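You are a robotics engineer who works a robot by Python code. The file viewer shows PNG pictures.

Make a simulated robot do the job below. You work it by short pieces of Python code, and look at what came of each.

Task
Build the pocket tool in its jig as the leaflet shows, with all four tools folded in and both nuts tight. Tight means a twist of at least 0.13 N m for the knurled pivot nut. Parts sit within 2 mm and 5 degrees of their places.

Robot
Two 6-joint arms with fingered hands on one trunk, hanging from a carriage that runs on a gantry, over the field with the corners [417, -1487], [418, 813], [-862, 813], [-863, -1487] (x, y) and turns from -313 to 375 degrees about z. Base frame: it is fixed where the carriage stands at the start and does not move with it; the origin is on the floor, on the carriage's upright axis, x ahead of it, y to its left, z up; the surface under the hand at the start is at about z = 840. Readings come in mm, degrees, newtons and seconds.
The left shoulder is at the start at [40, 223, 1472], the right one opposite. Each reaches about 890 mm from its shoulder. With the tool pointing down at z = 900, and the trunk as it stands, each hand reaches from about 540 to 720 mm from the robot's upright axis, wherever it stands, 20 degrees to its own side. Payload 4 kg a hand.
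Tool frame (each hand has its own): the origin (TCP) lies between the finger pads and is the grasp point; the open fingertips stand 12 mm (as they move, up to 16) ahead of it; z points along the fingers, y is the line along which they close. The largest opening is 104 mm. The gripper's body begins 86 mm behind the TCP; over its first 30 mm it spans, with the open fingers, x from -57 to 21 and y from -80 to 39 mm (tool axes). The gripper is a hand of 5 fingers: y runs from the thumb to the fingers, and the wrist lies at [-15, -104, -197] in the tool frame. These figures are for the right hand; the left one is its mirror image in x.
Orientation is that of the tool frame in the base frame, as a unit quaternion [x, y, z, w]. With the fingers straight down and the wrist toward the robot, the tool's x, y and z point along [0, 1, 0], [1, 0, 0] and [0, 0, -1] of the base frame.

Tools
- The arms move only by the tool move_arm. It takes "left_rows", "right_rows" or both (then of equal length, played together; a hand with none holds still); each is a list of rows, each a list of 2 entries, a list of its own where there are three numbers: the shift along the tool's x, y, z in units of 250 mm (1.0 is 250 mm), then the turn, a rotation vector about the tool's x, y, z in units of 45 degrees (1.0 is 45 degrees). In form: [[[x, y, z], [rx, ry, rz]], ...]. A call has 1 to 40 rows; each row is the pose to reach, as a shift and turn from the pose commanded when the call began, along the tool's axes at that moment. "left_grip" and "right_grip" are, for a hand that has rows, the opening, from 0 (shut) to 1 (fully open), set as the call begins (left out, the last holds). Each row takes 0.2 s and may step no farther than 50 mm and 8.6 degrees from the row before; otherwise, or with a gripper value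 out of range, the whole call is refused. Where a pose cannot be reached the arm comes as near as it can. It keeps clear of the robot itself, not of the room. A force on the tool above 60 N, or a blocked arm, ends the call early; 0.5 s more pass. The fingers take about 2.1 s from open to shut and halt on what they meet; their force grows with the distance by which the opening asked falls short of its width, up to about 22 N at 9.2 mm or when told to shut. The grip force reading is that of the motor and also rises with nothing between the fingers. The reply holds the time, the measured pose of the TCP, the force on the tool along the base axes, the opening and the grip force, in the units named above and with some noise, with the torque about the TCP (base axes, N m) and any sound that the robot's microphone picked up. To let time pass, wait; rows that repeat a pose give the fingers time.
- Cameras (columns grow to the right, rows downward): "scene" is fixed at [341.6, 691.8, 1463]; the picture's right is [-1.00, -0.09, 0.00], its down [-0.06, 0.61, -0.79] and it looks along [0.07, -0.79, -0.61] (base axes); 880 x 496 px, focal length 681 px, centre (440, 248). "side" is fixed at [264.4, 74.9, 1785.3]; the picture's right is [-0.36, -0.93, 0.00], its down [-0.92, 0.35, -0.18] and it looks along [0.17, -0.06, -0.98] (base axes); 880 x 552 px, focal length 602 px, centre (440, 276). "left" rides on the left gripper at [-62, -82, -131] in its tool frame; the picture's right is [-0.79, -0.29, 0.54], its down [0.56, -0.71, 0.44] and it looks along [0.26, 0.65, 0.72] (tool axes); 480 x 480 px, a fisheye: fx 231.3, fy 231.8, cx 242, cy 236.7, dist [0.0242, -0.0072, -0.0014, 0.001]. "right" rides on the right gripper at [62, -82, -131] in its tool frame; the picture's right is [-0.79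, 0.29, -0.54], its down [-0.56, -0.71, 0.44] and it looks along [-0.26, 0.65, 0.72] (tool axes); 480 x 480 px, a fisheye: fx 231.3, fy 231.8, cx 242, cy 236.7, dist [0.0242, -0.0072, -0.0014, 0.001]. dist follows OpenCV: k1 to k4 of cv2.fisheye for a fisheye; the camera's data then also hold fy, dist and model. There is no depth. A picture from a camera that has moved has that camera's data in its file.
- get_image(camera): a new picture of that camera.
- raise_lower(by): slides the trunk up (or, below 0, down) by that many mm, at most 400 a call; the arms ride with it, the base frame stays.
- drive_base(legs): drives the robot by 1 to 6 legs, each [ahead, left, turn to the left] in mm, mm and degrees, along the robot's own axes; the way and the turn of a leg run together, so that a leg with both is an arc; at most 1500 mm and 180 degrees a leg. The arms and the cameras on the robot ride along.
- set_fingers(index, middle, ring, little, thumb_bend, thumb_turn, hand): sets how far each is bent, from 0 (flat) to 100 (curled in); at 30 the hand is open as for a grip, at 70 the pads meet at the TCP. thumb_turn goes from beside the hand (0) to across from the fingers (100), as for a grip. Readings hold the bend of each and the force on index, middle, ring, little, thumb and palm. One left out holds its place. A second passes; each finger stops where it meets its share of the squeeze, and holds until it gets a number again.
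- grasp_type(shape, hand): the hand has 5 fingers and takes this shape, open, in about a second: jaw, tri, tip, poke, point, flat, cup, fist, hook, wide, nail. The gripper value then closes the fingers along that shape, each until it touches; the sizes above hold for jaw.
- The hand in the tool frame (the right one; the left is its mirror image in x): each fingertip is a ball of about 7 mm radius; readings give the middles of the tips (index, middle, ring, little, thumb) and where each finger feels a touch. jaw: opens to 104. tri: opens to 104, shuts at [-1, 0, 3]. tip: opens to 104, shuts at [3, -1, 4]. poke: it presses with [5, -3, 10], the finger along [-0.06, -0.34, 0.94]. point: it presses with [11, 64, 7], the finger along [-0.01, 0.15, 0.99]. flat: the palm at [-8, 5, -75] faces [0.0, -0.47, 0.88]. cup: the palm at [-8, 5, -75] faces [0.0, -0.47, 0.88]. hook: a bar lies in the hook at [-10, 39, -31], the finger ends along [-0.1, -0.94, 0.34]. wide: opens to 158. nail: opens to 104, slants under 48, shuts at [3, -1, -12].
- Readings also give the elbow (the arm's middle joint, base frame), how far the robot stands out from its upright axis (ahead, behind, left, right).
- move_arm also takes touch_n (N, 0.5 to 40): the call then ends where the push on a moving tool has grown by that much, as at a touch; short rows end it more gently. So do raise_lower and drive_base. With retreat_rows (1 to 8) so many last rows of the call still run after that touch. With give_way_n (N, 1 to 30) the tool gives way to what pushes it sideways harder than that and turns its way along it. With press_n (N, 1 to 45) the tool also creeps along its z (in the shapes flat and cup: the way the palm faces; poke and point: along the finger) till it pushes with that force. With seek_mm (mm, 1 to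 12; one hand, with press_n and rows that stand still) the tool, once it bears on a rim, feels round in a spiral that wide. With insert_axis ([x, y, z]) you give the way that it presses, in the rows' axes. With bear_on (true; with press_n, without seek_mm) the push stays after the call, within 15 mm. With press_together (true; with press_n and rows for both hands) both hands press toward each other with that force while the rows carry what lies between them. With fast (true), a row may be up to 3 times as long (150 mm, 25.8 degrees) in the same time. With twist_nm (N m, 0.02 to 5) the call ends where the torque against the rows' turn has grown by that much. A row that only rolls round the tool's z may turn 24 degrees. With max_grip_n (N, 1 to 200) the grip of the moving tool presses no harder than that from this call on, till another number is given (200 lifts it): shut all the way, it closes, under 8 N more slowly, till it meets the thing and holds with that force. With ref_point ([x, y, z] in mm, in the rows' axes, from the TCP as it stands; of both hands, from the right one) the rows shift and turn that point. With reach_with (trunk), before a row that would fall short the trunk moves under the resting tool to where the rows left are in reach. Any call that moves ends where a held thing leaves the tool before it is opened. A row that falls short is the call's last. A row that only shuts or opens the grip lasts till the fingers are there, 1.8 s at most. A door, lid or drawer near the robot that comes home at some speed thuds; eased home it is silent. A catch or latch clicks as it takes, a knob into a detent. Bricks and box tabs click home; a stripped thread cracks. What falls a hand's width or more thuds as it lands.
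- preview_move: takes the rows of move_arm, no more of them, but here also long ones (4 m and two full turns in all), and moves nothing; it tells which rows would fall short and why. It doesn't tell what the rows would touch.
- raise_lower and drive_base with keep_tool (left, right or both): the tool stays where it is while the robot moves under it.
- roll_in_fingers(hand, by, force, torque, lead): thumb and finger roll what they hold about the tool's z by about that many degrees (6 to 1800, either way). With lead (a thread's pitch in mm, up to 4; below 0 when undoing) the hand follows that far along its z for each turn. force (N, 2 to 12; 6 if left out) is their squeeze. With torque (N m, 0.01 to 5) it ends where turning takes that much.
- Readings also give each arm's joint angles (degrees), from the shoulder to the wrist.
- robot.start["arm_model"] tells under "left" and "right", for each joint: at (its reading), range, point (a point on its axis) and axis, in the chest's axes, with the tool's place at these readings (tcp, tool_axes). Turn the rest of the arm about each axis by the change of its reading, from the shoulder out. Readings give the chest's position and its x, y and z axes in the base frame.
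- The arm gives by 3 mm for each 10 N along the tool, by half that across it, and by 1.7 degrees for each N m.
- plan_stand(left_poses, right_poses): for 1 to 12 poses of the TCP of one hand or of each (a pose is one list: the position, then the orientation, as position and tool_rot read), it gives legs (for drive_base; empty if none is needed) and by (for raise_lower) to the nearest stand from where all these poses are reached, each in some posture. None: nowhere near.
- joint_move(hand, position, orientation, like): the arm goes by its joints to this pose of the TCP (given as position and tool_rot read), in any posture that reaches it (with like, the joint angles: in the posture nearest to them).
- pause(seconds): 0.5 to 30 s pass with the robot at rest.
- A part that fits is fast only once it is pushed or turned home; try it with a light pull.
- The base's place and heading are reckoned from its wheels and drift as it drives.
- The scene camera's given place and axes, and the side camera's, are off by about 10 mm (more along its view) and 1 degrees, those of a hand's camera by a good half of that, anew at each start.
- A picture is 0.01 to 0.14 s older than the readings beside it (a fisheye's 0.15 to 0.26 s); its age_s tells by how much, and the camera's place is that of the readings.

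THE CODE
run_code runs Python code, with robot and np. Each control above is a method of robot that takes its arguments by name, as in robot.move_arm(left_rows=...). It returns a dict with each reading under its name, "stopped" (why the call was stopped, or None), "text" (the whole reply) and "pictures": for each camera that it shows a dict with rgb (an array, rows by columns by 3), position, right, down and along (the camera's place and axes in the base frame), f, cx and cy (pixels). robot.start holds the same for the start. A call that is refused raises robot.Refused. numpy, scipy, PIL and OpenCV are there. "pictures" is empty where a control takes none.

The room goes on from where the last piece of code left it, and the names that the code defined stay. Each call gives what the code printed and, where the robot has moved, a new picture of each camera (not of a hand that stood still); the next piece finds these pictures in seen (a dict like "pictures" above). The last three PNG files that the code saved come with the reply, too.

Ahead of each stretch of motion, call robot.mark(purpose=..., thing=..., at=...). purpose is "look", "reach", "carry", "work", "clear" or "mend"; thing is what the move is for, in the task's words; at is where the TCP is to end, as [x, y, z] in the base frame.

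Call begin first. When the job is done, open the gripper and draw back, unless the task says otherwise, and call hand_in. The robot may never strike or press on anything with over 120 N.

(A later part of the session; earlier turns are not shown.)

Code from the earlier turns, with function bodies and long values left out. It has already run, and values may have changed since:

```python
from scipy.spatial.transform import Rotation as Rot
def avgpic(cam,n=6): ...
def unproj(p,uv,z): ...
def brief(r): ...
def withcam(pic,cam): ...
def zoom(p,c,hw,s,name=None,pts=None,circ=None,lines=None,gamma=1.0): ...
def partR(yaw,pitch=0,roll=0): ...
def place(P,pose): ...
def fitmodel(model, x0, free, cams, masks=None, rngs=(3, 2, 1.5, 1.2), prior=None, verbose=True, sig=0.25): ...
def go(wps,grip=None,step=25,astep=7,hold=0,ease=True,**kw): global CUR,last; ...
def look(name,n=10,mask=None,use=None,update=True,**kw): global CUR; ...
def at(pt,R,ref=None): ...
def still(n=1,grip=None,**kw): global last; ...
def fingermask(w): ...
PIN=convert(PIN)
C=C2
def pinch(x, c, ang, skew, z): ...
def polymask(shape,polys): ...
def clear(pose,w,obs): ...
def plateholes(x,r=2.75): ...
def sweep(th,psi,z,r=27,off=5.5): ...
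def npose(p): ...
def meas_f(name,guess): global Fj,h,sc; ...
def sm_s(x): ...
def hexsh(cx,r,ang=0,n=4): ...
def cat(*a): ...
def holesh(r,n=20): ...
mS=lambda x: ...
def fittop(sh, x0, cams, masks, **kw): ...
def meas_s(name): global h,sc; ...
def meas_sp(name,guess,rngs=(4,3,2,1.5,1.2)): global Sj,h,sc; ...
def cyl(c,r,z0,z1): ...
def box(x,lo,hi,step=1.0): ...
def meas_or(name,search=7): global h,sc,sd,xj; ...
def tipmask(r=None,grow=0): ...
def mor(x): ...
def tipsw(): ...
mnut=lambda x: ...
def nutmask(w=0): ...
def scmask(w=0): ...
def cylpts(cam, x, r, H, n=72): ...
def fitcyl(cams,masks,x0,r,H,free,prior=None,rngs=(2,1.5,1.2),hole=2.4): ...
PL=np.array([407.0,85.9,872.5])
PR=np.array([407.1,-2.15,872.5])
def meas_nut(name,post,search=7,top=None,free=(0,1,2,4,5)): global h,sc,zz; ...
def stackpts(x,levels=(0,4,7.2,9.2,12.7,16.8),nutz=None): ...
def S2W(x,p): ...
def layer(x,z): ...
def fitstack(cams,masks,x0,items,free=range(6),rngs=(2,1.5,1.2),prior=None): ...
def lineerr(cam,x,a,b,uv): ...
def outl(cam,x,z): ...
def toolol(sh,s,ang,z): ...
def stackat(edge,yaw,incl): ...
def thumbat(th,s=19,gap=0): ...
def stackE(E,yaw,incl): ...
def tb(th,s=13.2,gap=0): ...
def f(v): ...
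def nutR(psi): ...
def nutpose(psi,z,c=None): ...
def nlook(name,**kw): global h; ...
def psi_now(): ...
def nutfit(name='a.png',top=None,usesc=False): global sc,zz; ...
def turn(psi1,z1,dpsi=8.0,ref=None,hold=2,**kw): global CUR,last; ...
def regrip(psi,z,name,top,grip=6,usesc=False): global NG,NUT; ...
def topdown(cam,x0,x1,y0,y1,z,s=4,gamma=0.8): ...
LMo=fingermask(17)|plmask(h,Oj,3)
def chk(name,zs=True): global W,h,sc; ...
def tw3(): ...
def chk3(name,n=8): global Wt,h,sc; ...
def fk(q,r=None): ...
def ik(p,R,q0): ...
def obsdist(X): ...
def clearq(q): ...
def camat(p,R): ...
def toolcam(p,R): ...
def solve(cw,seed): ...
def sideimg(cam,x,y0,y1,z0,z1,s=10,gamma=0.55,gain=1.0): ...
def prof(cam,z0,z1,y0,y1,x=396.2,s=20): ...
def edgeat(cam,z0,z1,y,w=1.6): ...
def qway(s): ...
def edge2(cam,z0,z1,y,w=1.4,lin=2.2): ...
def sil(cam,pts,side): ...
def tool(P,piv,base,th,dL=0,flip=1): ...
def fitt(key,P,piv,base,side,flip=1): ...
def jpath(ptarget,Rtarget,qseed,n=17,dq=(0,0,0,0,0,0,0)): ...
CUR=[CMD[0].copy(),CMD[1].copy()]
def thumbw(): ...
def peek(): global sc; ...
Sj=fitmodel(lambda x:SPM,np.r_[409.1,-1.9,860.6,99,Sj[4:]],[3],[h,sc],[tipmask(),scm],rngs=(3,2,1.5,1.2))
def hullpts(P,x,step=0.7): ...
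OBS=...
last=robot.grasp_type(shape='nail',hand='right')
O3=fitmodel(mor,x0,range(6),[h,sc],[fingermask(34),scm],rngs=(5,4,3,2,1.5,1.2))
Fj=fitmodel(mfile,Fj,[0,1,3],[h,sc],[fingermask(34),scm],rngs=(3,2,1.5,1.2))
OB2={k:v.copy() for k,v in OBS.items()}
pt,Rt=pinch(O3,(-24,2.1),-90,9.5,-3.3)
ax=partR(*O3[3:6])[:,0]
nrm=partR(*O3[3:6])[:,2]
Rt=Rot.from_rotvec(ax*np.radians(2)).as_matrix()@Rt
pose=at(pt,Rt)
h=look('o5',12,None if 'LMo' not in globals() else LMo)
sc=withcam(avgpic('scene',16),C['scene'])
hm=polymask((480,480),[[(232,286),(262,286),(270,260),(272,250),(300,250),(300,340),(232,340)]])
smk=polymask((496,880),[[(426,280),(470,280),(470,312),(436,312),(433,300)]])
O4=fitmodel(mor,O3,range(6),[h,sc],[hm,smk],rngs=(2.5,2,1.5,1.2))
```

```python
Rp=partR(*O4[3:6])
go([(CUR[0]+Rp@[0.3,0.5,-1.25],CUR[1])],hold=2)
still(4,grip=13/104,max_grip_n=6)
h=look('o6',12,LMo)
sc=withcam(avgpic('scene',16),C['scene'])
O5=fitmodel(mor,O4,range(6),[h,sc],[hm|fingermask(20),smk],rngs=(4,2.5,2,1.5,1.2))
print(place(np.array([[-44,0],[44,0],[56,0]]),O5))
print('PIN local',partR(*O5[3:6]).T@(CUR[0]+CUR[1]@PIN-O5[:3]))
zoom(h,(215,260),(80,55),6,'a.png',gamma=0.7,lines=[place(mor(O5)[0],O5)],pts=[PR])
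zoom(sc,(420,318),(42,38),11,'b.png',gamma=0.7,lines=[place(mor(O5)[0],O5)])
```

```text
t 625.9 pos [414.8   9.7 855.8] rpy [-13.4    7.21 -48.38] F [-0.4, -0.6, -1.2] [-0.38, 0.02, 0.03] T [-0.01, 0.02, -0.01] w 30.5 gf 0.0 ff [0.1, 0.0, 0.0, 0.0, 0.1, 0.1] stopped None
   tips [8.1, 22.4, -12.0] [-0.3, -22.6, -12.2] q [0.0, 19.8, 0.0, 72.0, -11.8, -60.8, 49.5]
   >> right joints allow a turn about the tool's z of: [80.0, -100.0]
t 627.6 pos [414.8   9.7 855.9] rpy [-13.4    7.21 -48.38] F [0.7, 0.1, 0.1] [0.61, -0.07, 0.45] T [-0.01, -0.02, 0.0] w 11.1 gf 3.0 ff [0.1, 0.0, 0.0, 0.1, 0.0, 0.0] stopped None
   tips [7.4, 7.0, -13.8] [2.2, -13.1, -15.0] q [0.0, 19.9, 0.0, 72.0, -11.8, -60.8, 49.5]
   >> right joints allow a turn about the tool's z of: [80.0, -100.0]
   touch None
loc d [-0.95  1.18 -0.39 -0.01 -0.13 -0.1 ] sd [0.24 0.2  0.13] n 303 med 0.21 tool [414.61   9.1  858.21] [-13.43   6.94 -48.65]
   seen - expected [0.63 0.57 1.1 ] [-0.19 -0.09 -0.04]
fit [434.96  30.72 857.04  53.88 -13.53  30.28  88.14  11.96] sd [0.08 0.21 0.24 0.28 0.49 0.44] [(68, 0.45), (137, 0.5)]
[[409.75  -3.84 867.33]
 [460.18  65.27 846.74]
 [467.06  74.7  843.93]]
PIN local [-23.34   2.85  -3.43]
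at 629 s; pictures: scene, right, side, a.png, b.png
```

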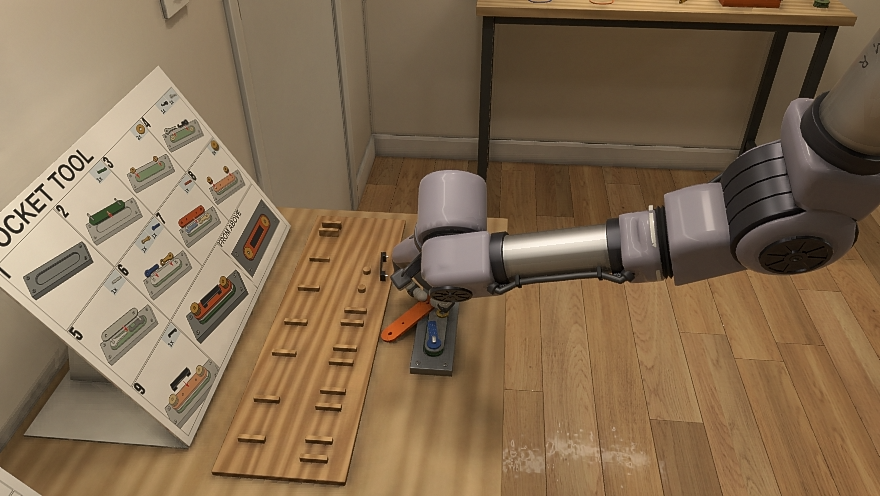

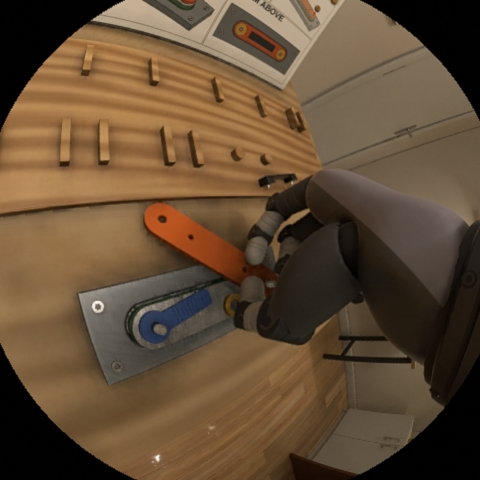

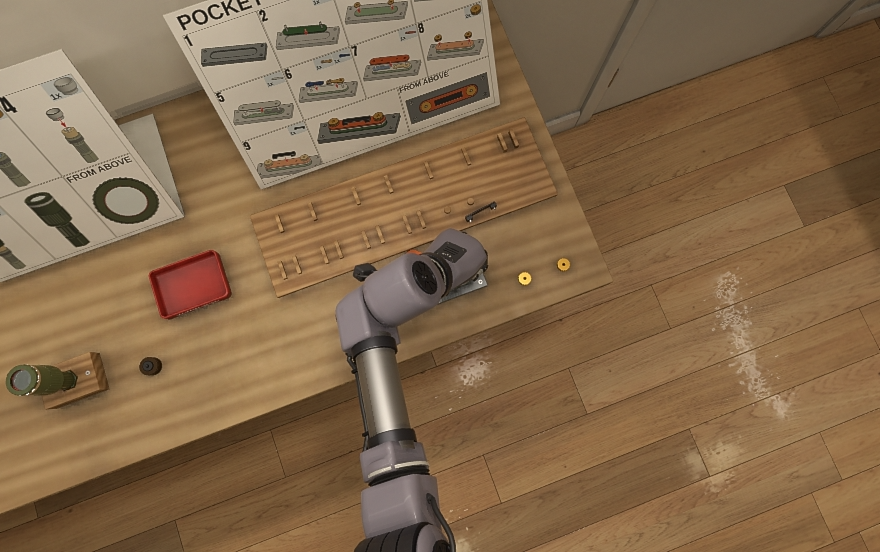

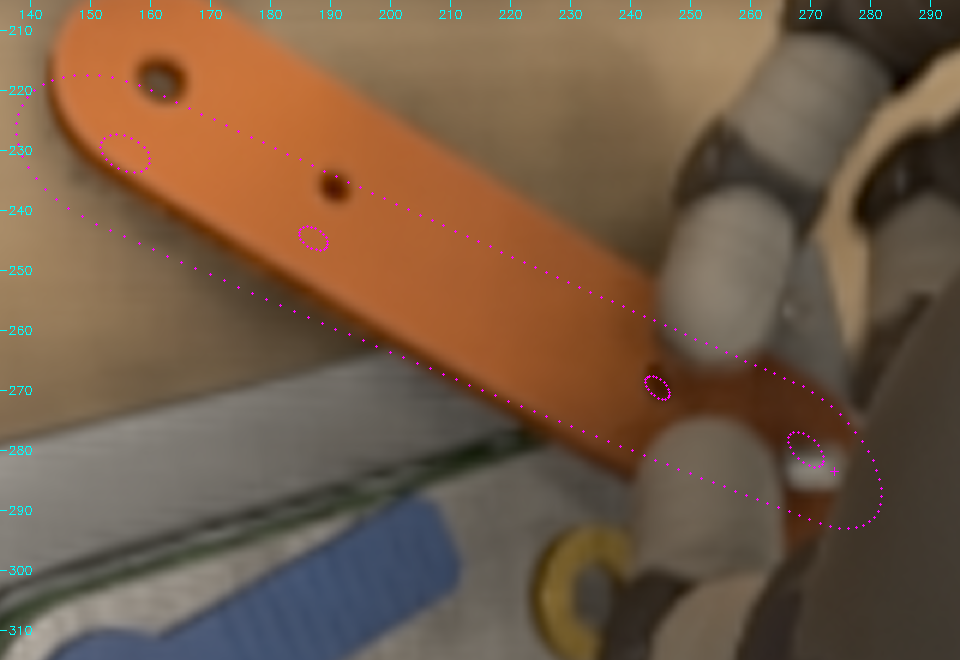

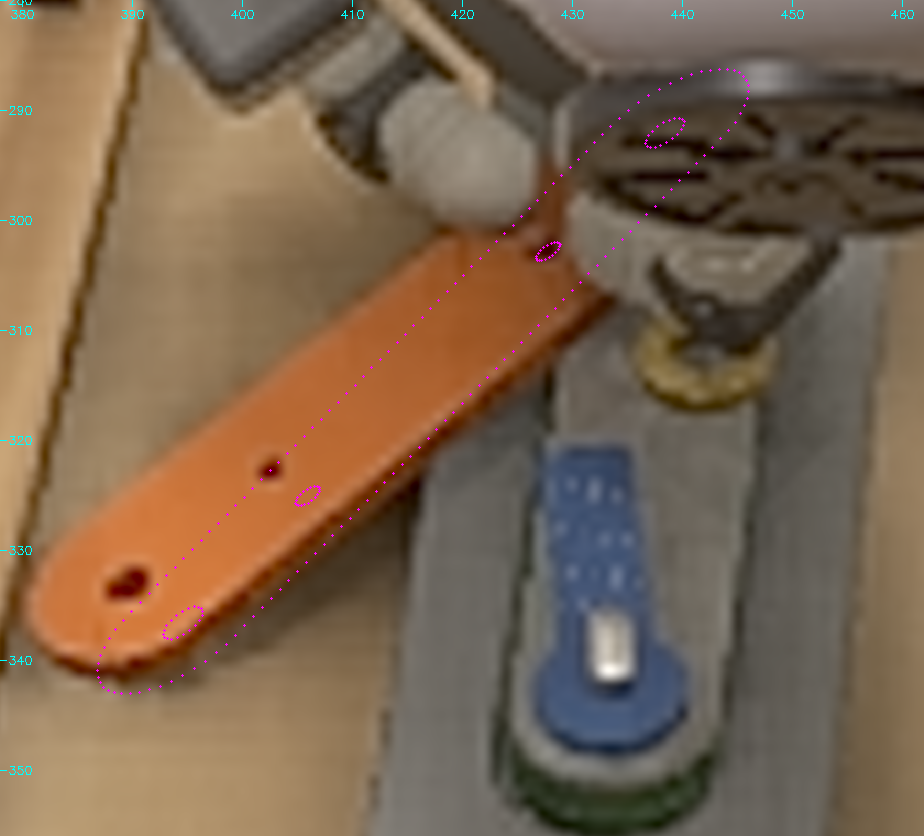

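```python
x=O4.copy(); x[3]=46.5; Rq=partR(*x[3:6]); x[:3]=np.array([408.03,-2.25,867.0])+Rq@[44,0,0]
hm2=polymask((480,480),[[(238,275),(244,255),(246,200),(300,200),(300,340),(232,340)]])
smk2=polymask((496,880),[[(405,280),(470,280),(470,312),(432,309),(426,302),(412,301)]])
O5=fitmodel(mor,x,range(6),[h,sc],[hm2,smk2],rngs=(4,2.5,2,1.5,1.2))
print(place(np.array([[-44,0],[44,0],[56,0]]),O5))
Rp=partR(*O5[3:6])
print('PIN local',Rp.T@(CUR[0]+CUR[1]@PIN-O5[:3]))
W=tipsw(); print('tips local',[(Rp.T@(w-O5[:3])) for w in W])
zoom(h,(215,255),(80,60),6,'a.png',gamma=0.7,lines=[place(mor(O5)[0],O5)],pts=[PR],circ=[(W[0],7),(W[1],7.5)])
zoom(sc,(415,318),(42,38),11,'b.png',gamma=0.7,lines=[place(mor(O5)[0],O5)],circ=[(W[0],7),(W[1],7.5)])
print(last['text'])
```

```text
fit [438.    28.46 856.91  46.38 -13.01   5.81  88.14  11.96] sd [0.07 0.16 0.26 0.26 0.43 0.25] [(144, 0.09), (150, 0.07)]
[[408.42  -2.58 866.81]
 [467.58  59.49 847.  ]
 [475.64  67.95 844.3 ]]
PIN local [-24.17   4.74  -1.86]
tips local [array([-22.77,  -5.91,   7.65]), array([-26.81,  14.4 ,   9.58])]
time: 627.6
left_position: [600.3, 830.9, 1099.5]
left_tool_rot: [0.711, 0.704, 0.0, 0.0]
left_ft_force: [0.5, -0.7, -0.1]
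left_mean force: [-0.1, 0.1, -0.1]
left_wrist_torque: [-0.05, -0.02, 0.0]
left_grip_width: 103.7
left_grasp_force: 0.0
left_shape: jaw
left_bend: [30.0, 30.0, 30.0, 30.0, 30.0, 98.0]
left_finger forces: [0.0, 0.0, 0.0, 0.0, 0.0, 0.0]
left_fingertips: [[-10.4, 58.2, 2.9], [9.8, 59.4, 3.6], [31.0, 59.3, -0.5], [55.0, 55.0, -19.0], [0.1, -59.7, 2.0]]
left_joint angles: [19.3, 7.0, 0.0, 102.3, 6.7, -84.5, 1.5]
left_elbow: [215.9, 795.5, 1160.9]
right_position: [414.8, 9.7, 855.9]
right_tool_rot: [0.924, 0.359, -0.131, -0.017]
right_ft_force: [0.7, 0.1, 0.1]
right_mean force: [0.61, -0.07, 0.45]
right_wrist_torque: [-0.01, -0.02, 0.0]
right_grip_width: 11.1
right_grasp_force: 3.0
right_shape: nail
right_bend: [75.0, 97.0, 99.0, 100.0, 50.0, 100.0]
right_finger forces: [0.1, 0.0, 0.0, 0.1, 0.0, 0.0]
right_fingertips: [[7.4, 7.0, -13.8], [-10.1, -3.6, -53.3], [-25.7, -7.7, -61.2], [-42.6, -8.9, -67.4], [2.2, -13.1, -15.0]]
right_joint angles: [0.0, 19.9, 0.0, 72.0, -11.8, -60.8, 49.5]
right_elbow: [98.5, 188.2, 1147.4]
right joints allow a turn about the tool's z of: [80.0, -100.0]
trunk travel left (down, up): [-725.0, 75.0]
robot x, y, heading: [28.8, 527.2, -0.3]
stands out: [642.0, 94.0, 371.0, 569.0]
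chest position: [30.8, 528.2, 1471.2]
chest axes: [[1.0, -0.0098, 0.0001], [0.0098, 1.0, -0.0001], [-0.0001, 0.0001, 1.0]]
at 629 s; pictures: a.png, b.png
```

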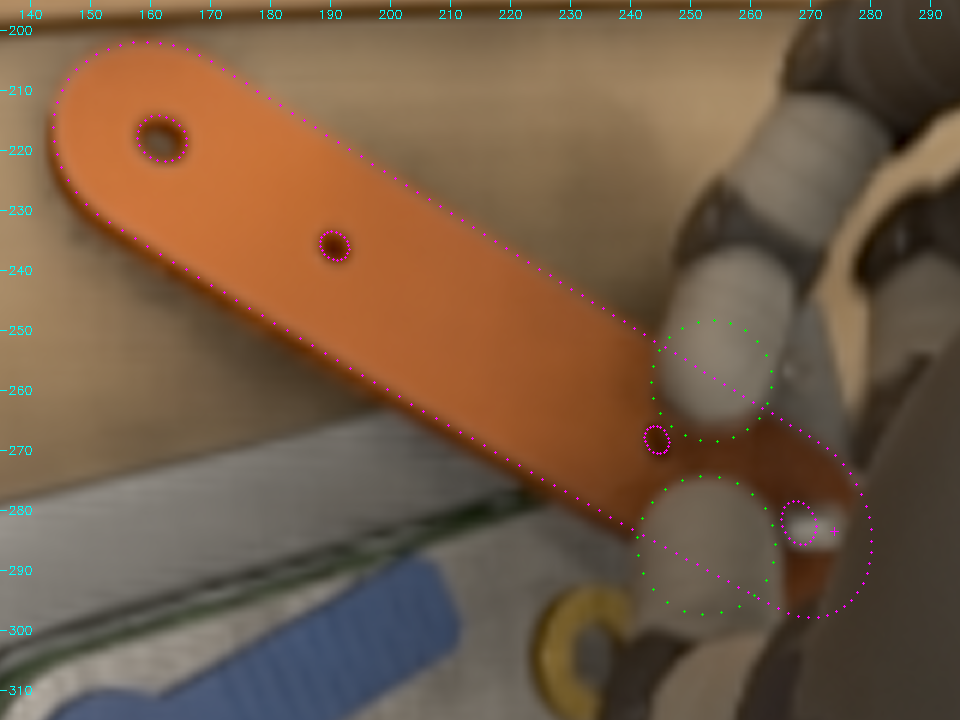

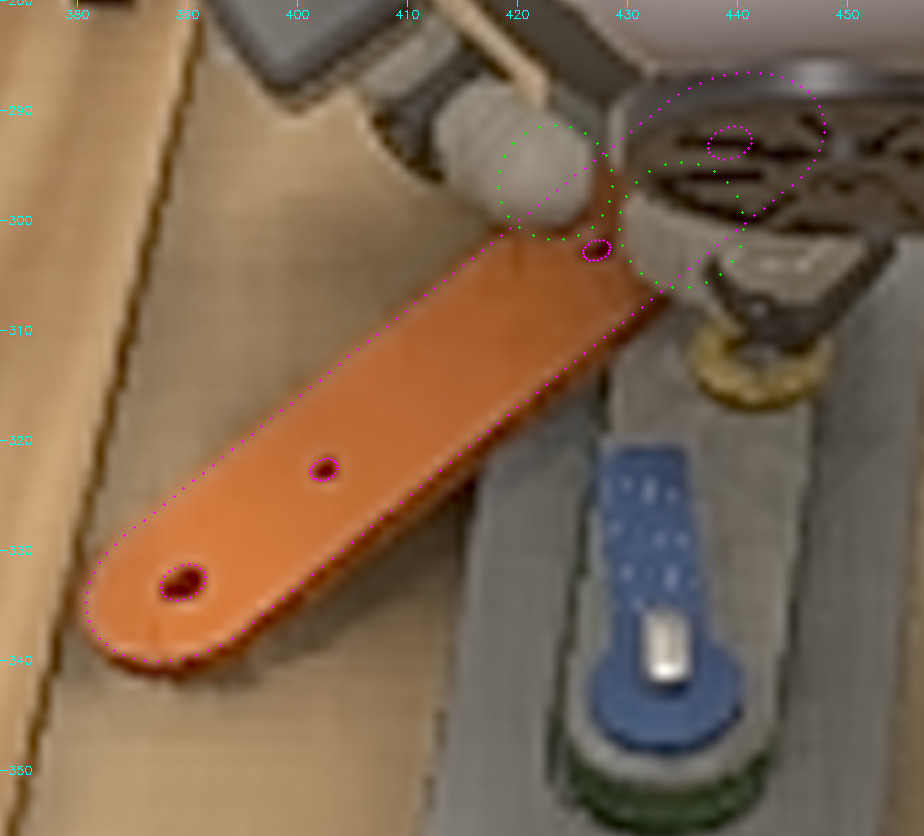

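```python
hd=unproj(sc,(442.2,312.8),860.7); print('spanner head',hd, np.degrees(np.arctan2(hd[1]+2.3,hd[0]-408.1)))
S2=Sj.copy(); S2[:2]=[408.1,-2.3]; S2[3]=np.degrees(np.arctan2(hd[1]+2.3,hd[0]-408.1))
loc=(OBS['spanner']-Sj[:3])@partR(Sj[3]); OB2['spanner']=S2[:3]+loc@partR(S2[3]).T
for c in (-42,-38,-34,-30):
    for dep,rl in ((5,0),(5,3),(5.5,5)):
        pt,Rt=pinch(O5,(c,1.8),-90,9.5,-dep)
        ax=partR(*O5[3:6])[:,0]; Rt=Rot.from_rotvec(ax*np.radians(rl)).as_matrix()@Rt
        pose=at(pt,Rt)
        print(c,dep,rl,clear(pose,32,OB2),'|',clear(pose,20,OB2))
```

```text
(p, uv, z)
spanner head [401.5   29.59 860.7 ] 101.69103382867476
-42 5 0 {('thumb', 'spanner'): 3.9, ('tnail', 'spanner'): 1.9} | {('index', 'spanner'): 3.9, ('thumb', 'spanner'): 3.1, ('inail', 'liner'): 2.2, ('tnail', 'spanner'): 1.5}
-42 5 3 {('tnail', 'spanner'): 2.9} | {('index', 'spanner'): 3.5, ('index', 'liner'): 3.6, ('thumb', 'spanner'): 4.0, ('inail', 'liner'): 1.5, ('tnail', 'spanner'): 2.2}
-42 5.5 5 {('tnail', 'spanner'): 3.0} | {('index', 'spanner'): 3.0, ('index', 'liner'): 2.8, ('inail', 'liner'): 0.6, ('tnail', 'spanner'): 2.2}
-38 5 0 {('thumb', 'spanner'): 2.6, ('tnail', 'spanner'): 1.0} | {('thumb', 'spanner'): 2.2, ('inail', 'liner'): 2.2, ('tnail', 'spanner'): 0.6, ('tnail', 'liner'): 3.9}
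-38 5 3 {('thumb', 'spanner'): 3.7, ('tnail', 'spanner'): 2.0} | {('index', 'spanner'): 3.7, ('index', 'liner'): 3.4, ('thumb', 'spanner'): 3.1, ('inail', 'liner'): 1.5, ('tnail', 'spanner'): 1.3}
-38 5.5 5 {('tnail', 'spanner'): 2.1} | {('index', 'spanner'): 3.3, ('index', 'liner'): 2.6, ('thumb', 'spanner'): 3.2, ('inail', 'liner'): 0.6, ('tnail', 'spanner'): 1.3}
-34 5 0 {('thumb', 'spanner'): 1.7, ('tnail', 'spanner'): 0.1, ('tnail', 'liner'): 3.4} | {('thumb', 'spanner'): 1.3, ('tnail', 'spanner'): -0.3, ('tnail', 'liner'): 3.0}
-34 5 3 {('thumb', 'spanner'): 2.8, ('tnail', 'spanner'): 1.1} | {('index', 'liner'): 3.9, ('thumb', 'spanner'): 2.2, ('tnail', 'spanner'): 0.4, ('tnail', 'liner'): 3.7}
-34 5.5 5 {('thumb', 'spanner'): 3.1, ('tnail', 'spanner'): 1.2} | {('index', 'liner'): 3.2, ('thumb', 'spanner'): 2.3, ('tnail', 'spanner'): 0.4, ('tnail', 'liner'): 3.7}
-30 5 0 {('thumb', 'spanner'): 0.8, ('tnail', 'spanner'): -0.8, ('tnail', 'liner'): 2.5} | {('thumb', 'spanner'): 0.4, ('thumb', 'liner'): 3.7, ('thumbprox', 'spanner'): 2.8, ('tnail', 'spanner'): -1.2, ('tnail', 'liner'): 2.1}
-30 5 3 {('thumb', 'spanner'): 1.9, ('tnail', 'spanner'): 0.2, ('tnail', 'liner'): 3.5} | {('thumb', 'spanner'): 1.3, ('tnail', 'spanner'): -0.5, ('tnail', 'liner'): 2.8}
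-30 5.5 5 {('thumb', 'spanner'): 2.2, ('inail', 'jig'): 3.3, ('tnail', 'spanner'): 0.3, ('tnail', 'liner'): 3.6} | {('thumb', 'spanner'): 1.4, ('tnail', 'spanner'): -0.5, ('tnail', 'liner'): 2.8}
at 629 s; pictures: none, as the robot has not moved
```

```python
pt,Rt=pinch(O5,(-35,1.8),-90,9.5,-5.2)
ax=partR(*O5[3:6])[:,0]; nrm=partR(*O5[3:6])[:,2]; Rt=Rot.from_rotvec(ax*np.radians(3)).as_matrix()@Rt
pose=at(pt,Rt); print(pose[0],pt)
robot.mark(purpose='mend',thing='orange scale',at=pose[0].tolist())
go([(CUR[0]+nrm*3,CUR[1]),(pose[0]+nrm*7,Rt)],grip=33/104,step=4,hold=1)
go([pose],step=3,hold=2,touch_n=2.5)
h=look('o7',12,LMo)
sc=withcam(avgpic('scene',16),C['scene'])
hm3=polymask((480,480),[[(232,286),(262,286),(270,260),(272,250),(300,250),(300,340),(232,340)]])|fingermask(33)
O6=fitmodel(mor,O5,range(6),[h,sc],[hm3,smk2],rngs=(3,2.5,2,1.5,1.2)); Rp=partR(*O6[3:6])
print('PIN local',Rp.T@(CUR[0]+CUR[1]@PIN-O6[:3])); W=tipsw(); print('tips local',[(Rp.T@(w-O6[:3])) for w in W])
zoom(h,(210,255),(85,60),6,'a.png',gamma=0.7,lines=[place(mor(O6)[0],O6)],pts=[PR],circ=[(W[0],7),(W[1],7.5)])
zoom(sc,(415,312),(42,38),11,'b.png',gamma=0.7,lines=[place(mor(O6)[0],O6)],circ=[(W[0],7),(W[1],7.5)])
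```

```text
[408.05  -0.56 857.25] [412.02   4.55 859.92]
t 630.2 pos [409.8   0.5 860.7] rpy [-14.19   6.64 -54.36] F [1.1, 0.3, 0.1]  T [-0.01, 0.01, 0.01] w 33.6 gf 0.1 ff [0.0, 0.1, 0.0, 0.0, 0.0, 0.1] stopped None
   tips [8.2, 23.1, -11.5] [-0.4, -24.7, -12.6] q [0.8, 20.2, 0.0, 71.4, -13.0, -64.3, 54.5]
   >> right joints allow a turn about the tool's z of: [70.0, -110.0]
t 631.6 pos [407.2  -0.4 855. ] rpy [-14.2    6.63 -54.47] F [0.4, 0.6, -0.3] [0.02, 0.26, -0.09] T [-0.01, -0.02, 0.04] w 33.6 gf 0.0 ff [0.0, 0.0, 0.1, 0.0, 0.0, 0.0] stopped None
   tips [8.2, 23.1, -11.5] [-0.4, -24.7, -12.6] q [0.9, 20.1, 0.0, 69.9, -13.3, -63.0, 54.8]
   >> right joints allow a turn about the tool's z of: [70.0, -110.0]
loc d [-0.37 -0.15 -0.39  0.03 -0.04 -0.04] sd [0.26 0.19 0.13] n 342 med 0.23 tool [407.83  -0.95 855.89] [-14.29   6.71 -54.51]
   seen - expected [-0.23 -0.38 -1.36] [0.36 0.16 0.41]
fit [438.28  28.41 856.8   45.66 -13.22   5.53  88.14  11.96] sd [0.04 0.08 0.12 0.12 0.21 0.24] [(212, 0.12), (150, 0.07)]
PIN local [-35.32   1.4   -6.63]
tips local [array([-36.34, -25.43,  -0.62]), array([-37.97,  22.96,   3.35])]
at 632 s; pictures: scene, right, side, a.png, b.png
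```

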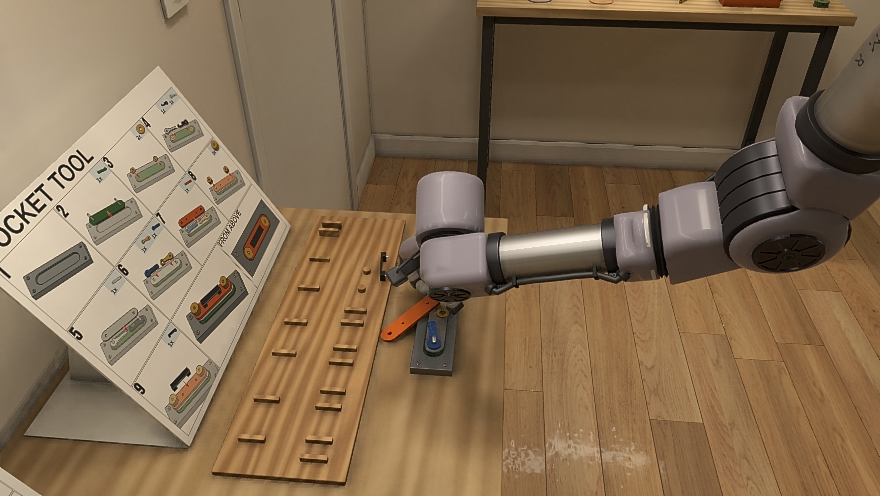

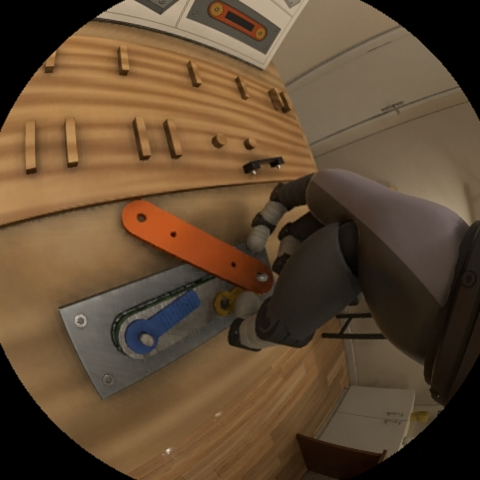

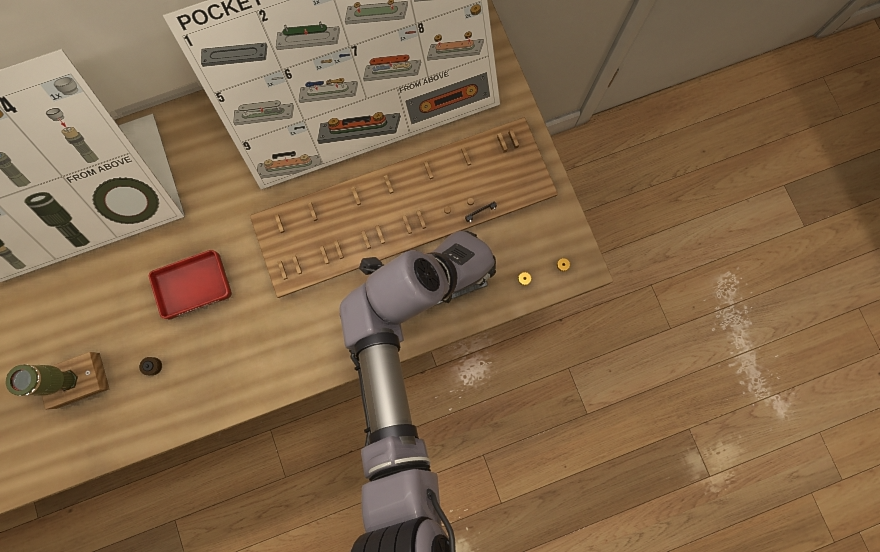

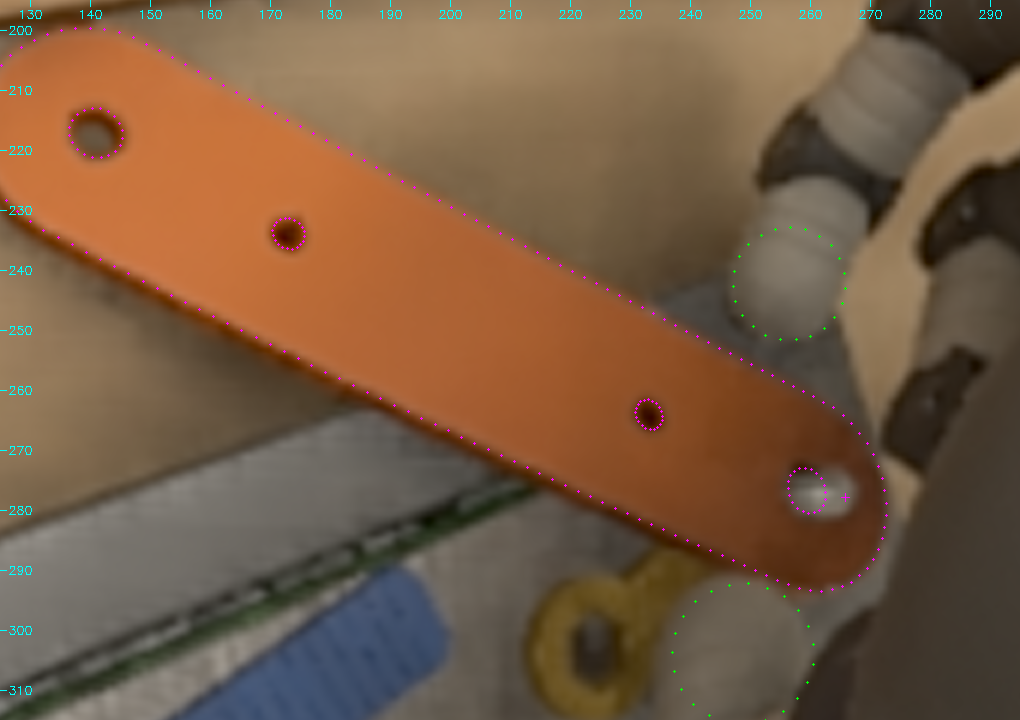

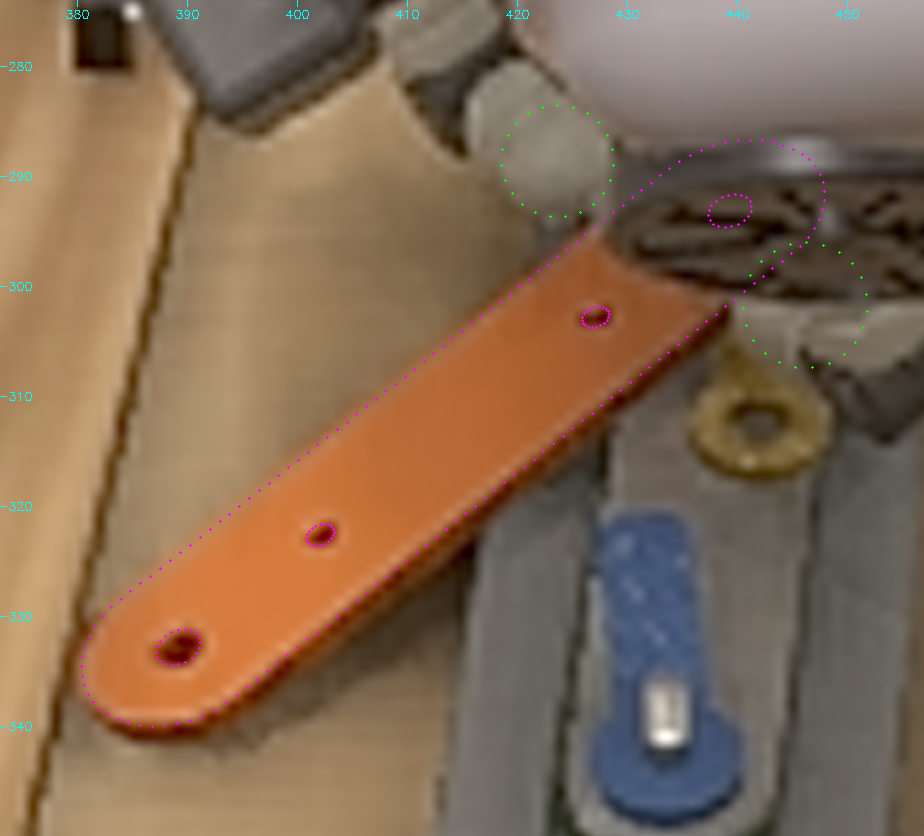

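```python
print(clear(CUR,33,OB2),clear(CUR,22,OB2))
still(4,grip=14/104,max_grip_n=6)
h=look('o8',12,LMo)
sc=withcam(avgpic('scene',16),C['scene'])
hm3=polymask((480,480),[[(232,280),(246,255),(246,200),(300,200),(300,340),(232,340)]])
O7=fitmodel(mor,O6,range(6),[h,sc],[hm3,smk2],rngs=(4,3,2.5,2,1.5,1.2)); Rp=partR(*O7[3:6])
print(place(np.array([[-44,0],[44,0],[56,0]]),O7))
print('PIN local',Rp.T@(CUR[0]+CUR[1]@PIN-O7[:3])); W=tipsw(); print('tips local',[(Rp.T@(w-O7[:3])) for w in W])
zoom(h,(210,255),(85,60),6,'a.png',gamma=0.7,lines=[place(mor(O7)[0],O7)],pts=[PR],circ=[(W[0],7),(W[1],7.5)])
zoom(sc,(415,312),(42,38),11,'b.png',gamma=0.7,lines=[place(mor(O7)[0],O7)],circ=[(W[0],7),(W[1],7.5)])
```

```text
{('thumb', 'spanner'): 1.7, ('inail', 'jig'): 3.9, ('tnail', 'spanner'): -0.1, ('tnail', 'liner'): 3.2} {('index', 'liner'): 3.3, ('thumb', 'spanner'): 1.1, ('tnail', 'spanner'): -0.7, ('tnail', 'liner'): 2.6}
t 633.6 pos [408.    0.2 856.4] rpy [-14.09   6.6  -54.46] F [-0.2, 0.9, 2.6] [-0.05, 0.65, 1.95] T [0.01, -0.03, -0.03] w 12.0 gf 2.9 ff [0.0, 0.0, 0.1, 0.0, 0.1, 0.1] stopped None
   tips [7.4, 8.5, -13.7] [1.5, -15.4, -14.5] q [0.8, 20.1, 0.0, 70.2, -13.2, -63.2, 54.8]
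   >> right joints allow a turn about the tool's z of: [70.0, -110.0]
   touch None
loc d [-0.24 -0.51  0.64  0.12 -0.04  0.03] sd [0.25 0.19 0.12] n 335 med 0.17 tool [407.61  -0.56 856.9 ] [-14.03   6.71 -54.45]
   seen - expected [-0.21  0.38  1.02] [ 0.15 -0.22  0.03]
fit [440.17  27.72 856.44  46.18 -12.71   6.83  88.14  11.96] sd [0.05 0.12 0.2  0.19 0.39 0.33] [(178, 0.14), (84, 0.65)]
[[410.45  -3.25 866.12]
 [469.89  58.69 846.76]
 [478.    67.14 844.12]]
PIN local [-36.35   4.    -5.44]
tips local [array([-36.14,  -8.22,   3.9 ]), array([-38.32,  16.26,   5.62])]
at 638 s; pictures: scene, right, side, a.png, b.png
```

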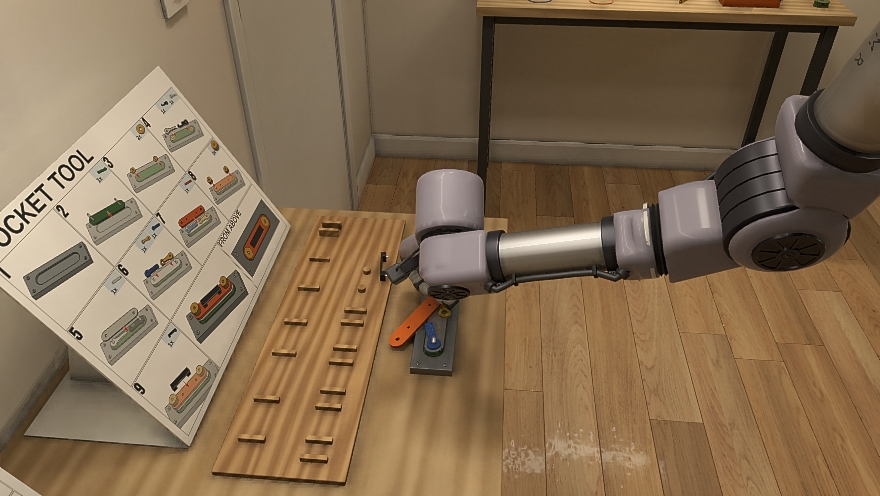

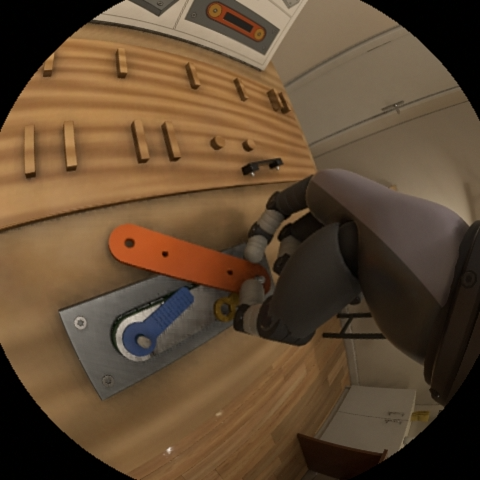

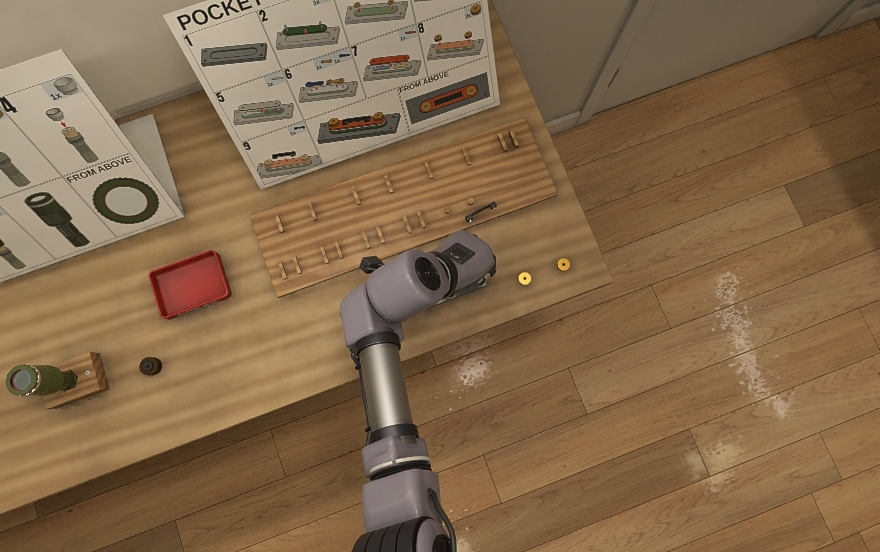

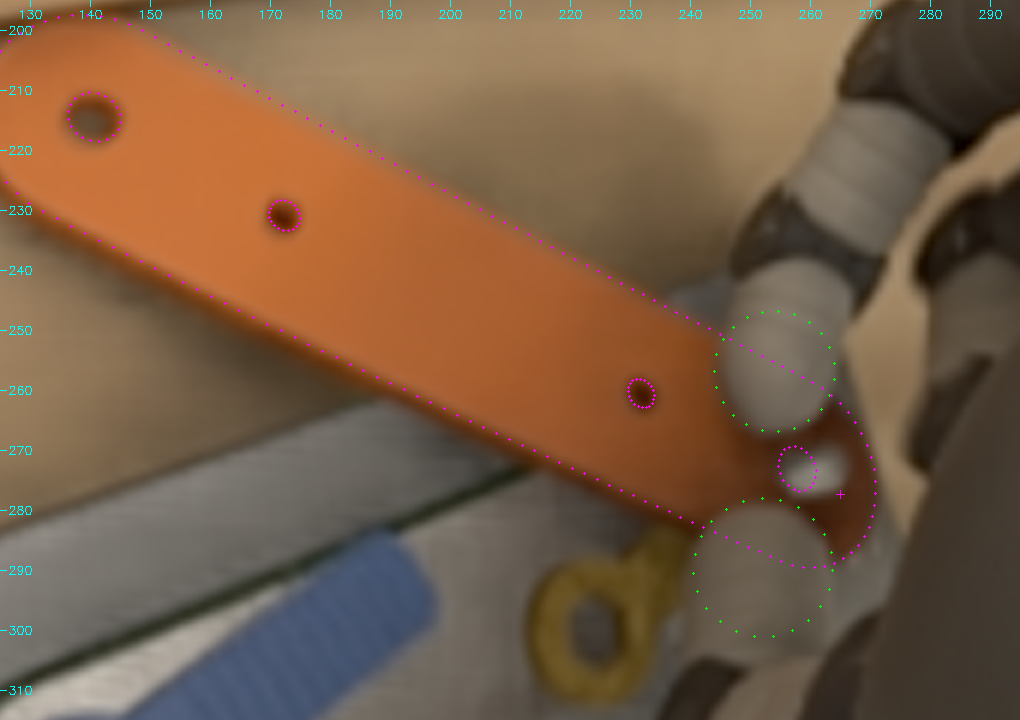

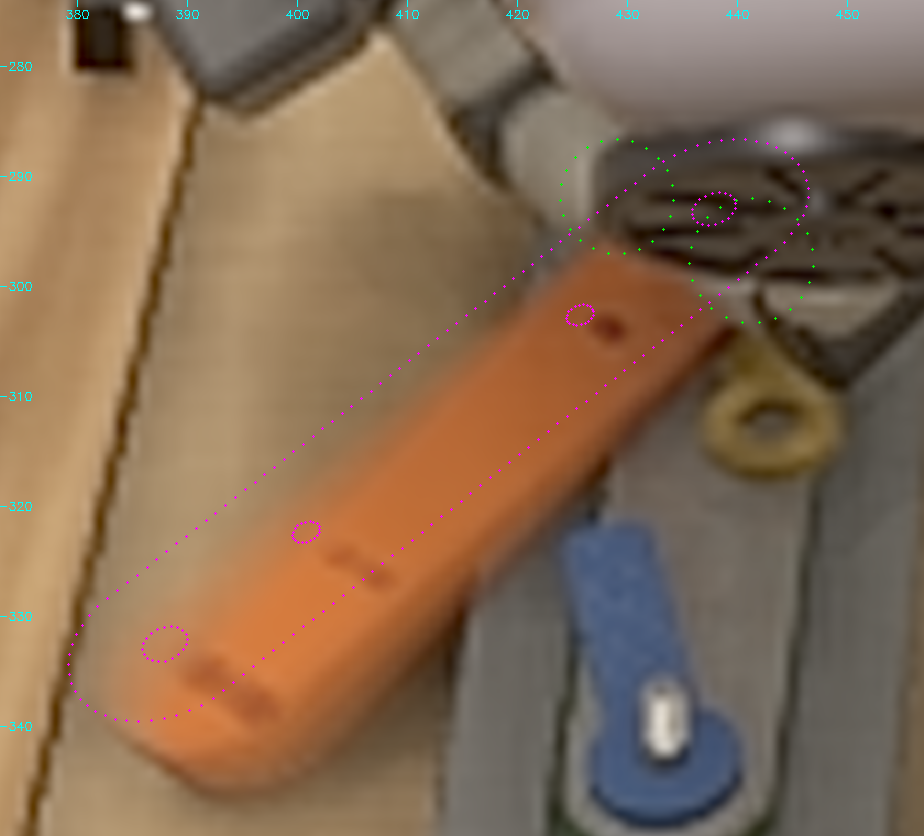

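```python
def one(p):
    q=dict(p); q['f32']=None; return q
hs=withcam({'rgb':seen['right']['rgb']},h); ss=withcam({'rgb':seen['scene']['rgb']},C['scene']); sds=withcam({'rgb':seen['side']['rgb']},C['side'])
zoom(hs,(195,285),(95,85),5,'a.png',gamma=0.7,pts=[PR,PL],circ=[(W[0],7),(W[1],7.5)])
zoom(ss,(420,322),(42,42),11,'b.png',gamma=0.7,pts=[PR,PL])
print(seen['right'].get('age_s'),seen['scene'].get('age_s'))
```

```text
0.221 0.08
at 638 s; pictures: a.png, b.png
```

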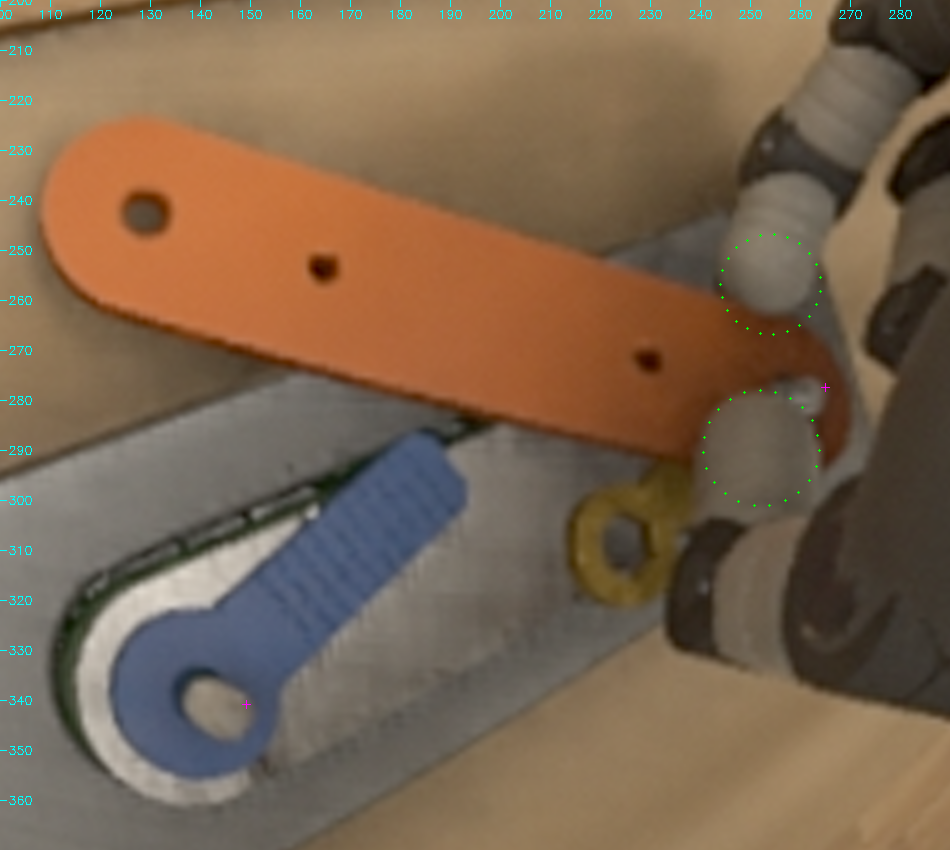

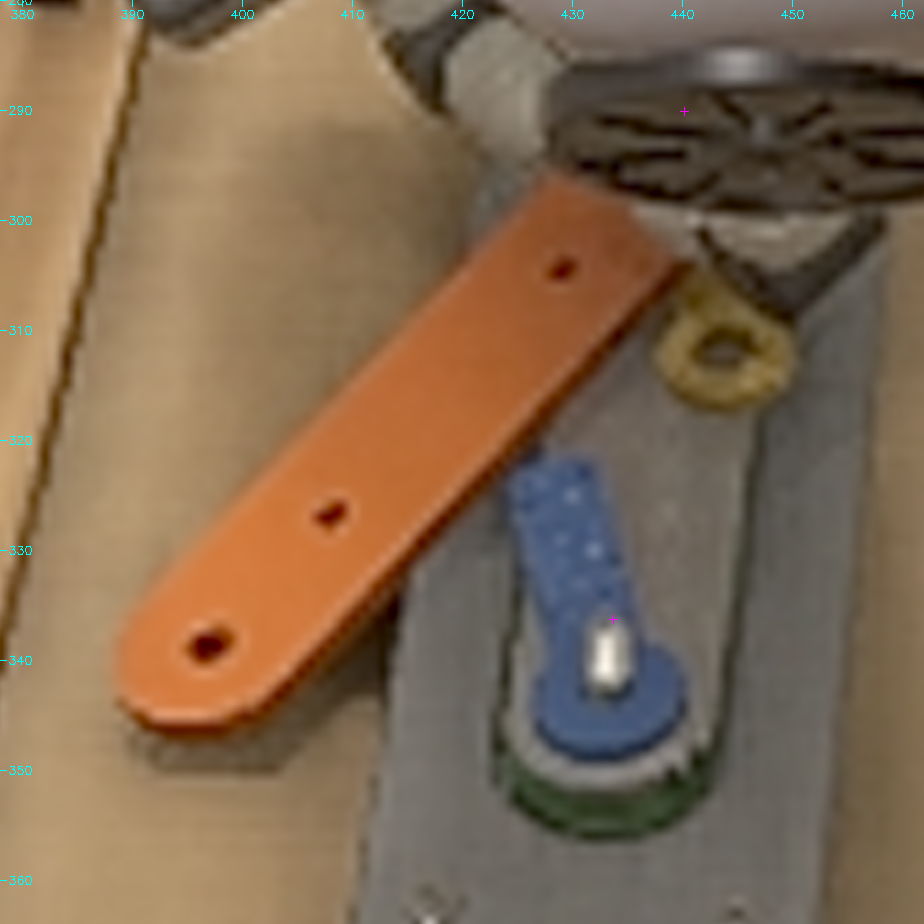

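```python
last=robot.pause(seconds=0.5); brief(last); print(last.get('right_touch'))
h=look('o9',8,LMo)
sc=withcam(avgpic('scene',8),C['scene'])
x=O7.copy(); x[3]=56; x[4]=-9; Rq=partR(*x[3:6]); x[:3]=np.array([407.5,-2.25,866.0])+Rq@[44,0,0]
O8=fitmodel(mor,x,range(6),[h,sc],[hm3,smk2],rngs=(6,4,3,2.5,2,1.5,1.2)); Rp=partR(*O8[3:6])
print(place(np.array([[-44,0],[44,0],[56,0]]),O8))
print('PIN local',Rp.T@(CUR[0]+CUR[1]@PIN-O8[:3])); W=tipsw(); print('tips local',[(Rp.T@(w-O8[:3])) for w in W])
zoom(h,(195,275),(90,70),6,'a.png',gamma=0.7,lines=[place(mor(O8)[0],O8)],pts=[PR],circ=[(W[0],7),(W[1],7.5)])
zoom(sc,(420,318),(42,38),11,'b.png',gamma=0.7,lines=[place(mor(O8)[0],O8)],circ=[(W[0],7),(W[1],7.5)])
```

```text
t 640.6 pos [408.3  -2.1 856.9] rpy [-14.06   6.71 -54.47] F [0.2, 0.5, 4.6] [1.32, -0.69, 4.06] T [0.09, 0.07, -0.02] w 14.0 gf 0.8 ff [0.1, 0.0, 0.0, 0.0, 0.0, 0.0] stopped None
   tips [7.0, 13.6, -12.8] [-0.2, -15.1, -12.8] q [0.9, 20.2, 0.0, 70.2, -12.9, -63.2, 54.7]
None
loc d [ 0.53 -0.22  0.99  0.13 -0.02  0.02] sd [0.25 0.19 0.12] n 332 med 0.27 tool [408.63  -1.36 857.19] [-14.02   6.98 -54.62]
   seen - expected [ 1.02 -0.79  0.29] [ 0.23  0.15 -0.17]
fit [430.43  35.88 857.94  59.06 -11.23   9.62  88.14  11.96] sd [0.03 0.07 0.13 0.08 0.23 0.28] [(177, 0.1), (148, 0.05)]
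[[408.24  -1.14 866.51]
 [452.61  72.9  849.37]
 [458.66  82.99 847.04]]
PIN local [-36.42  -2.07  -4.93]
tips local [array([-41.23, -18.61,   3.25]), array([-37.39,  10.7 ,   4.45])]
at 643 s; pictures: scene, side, a.png, b.png
```

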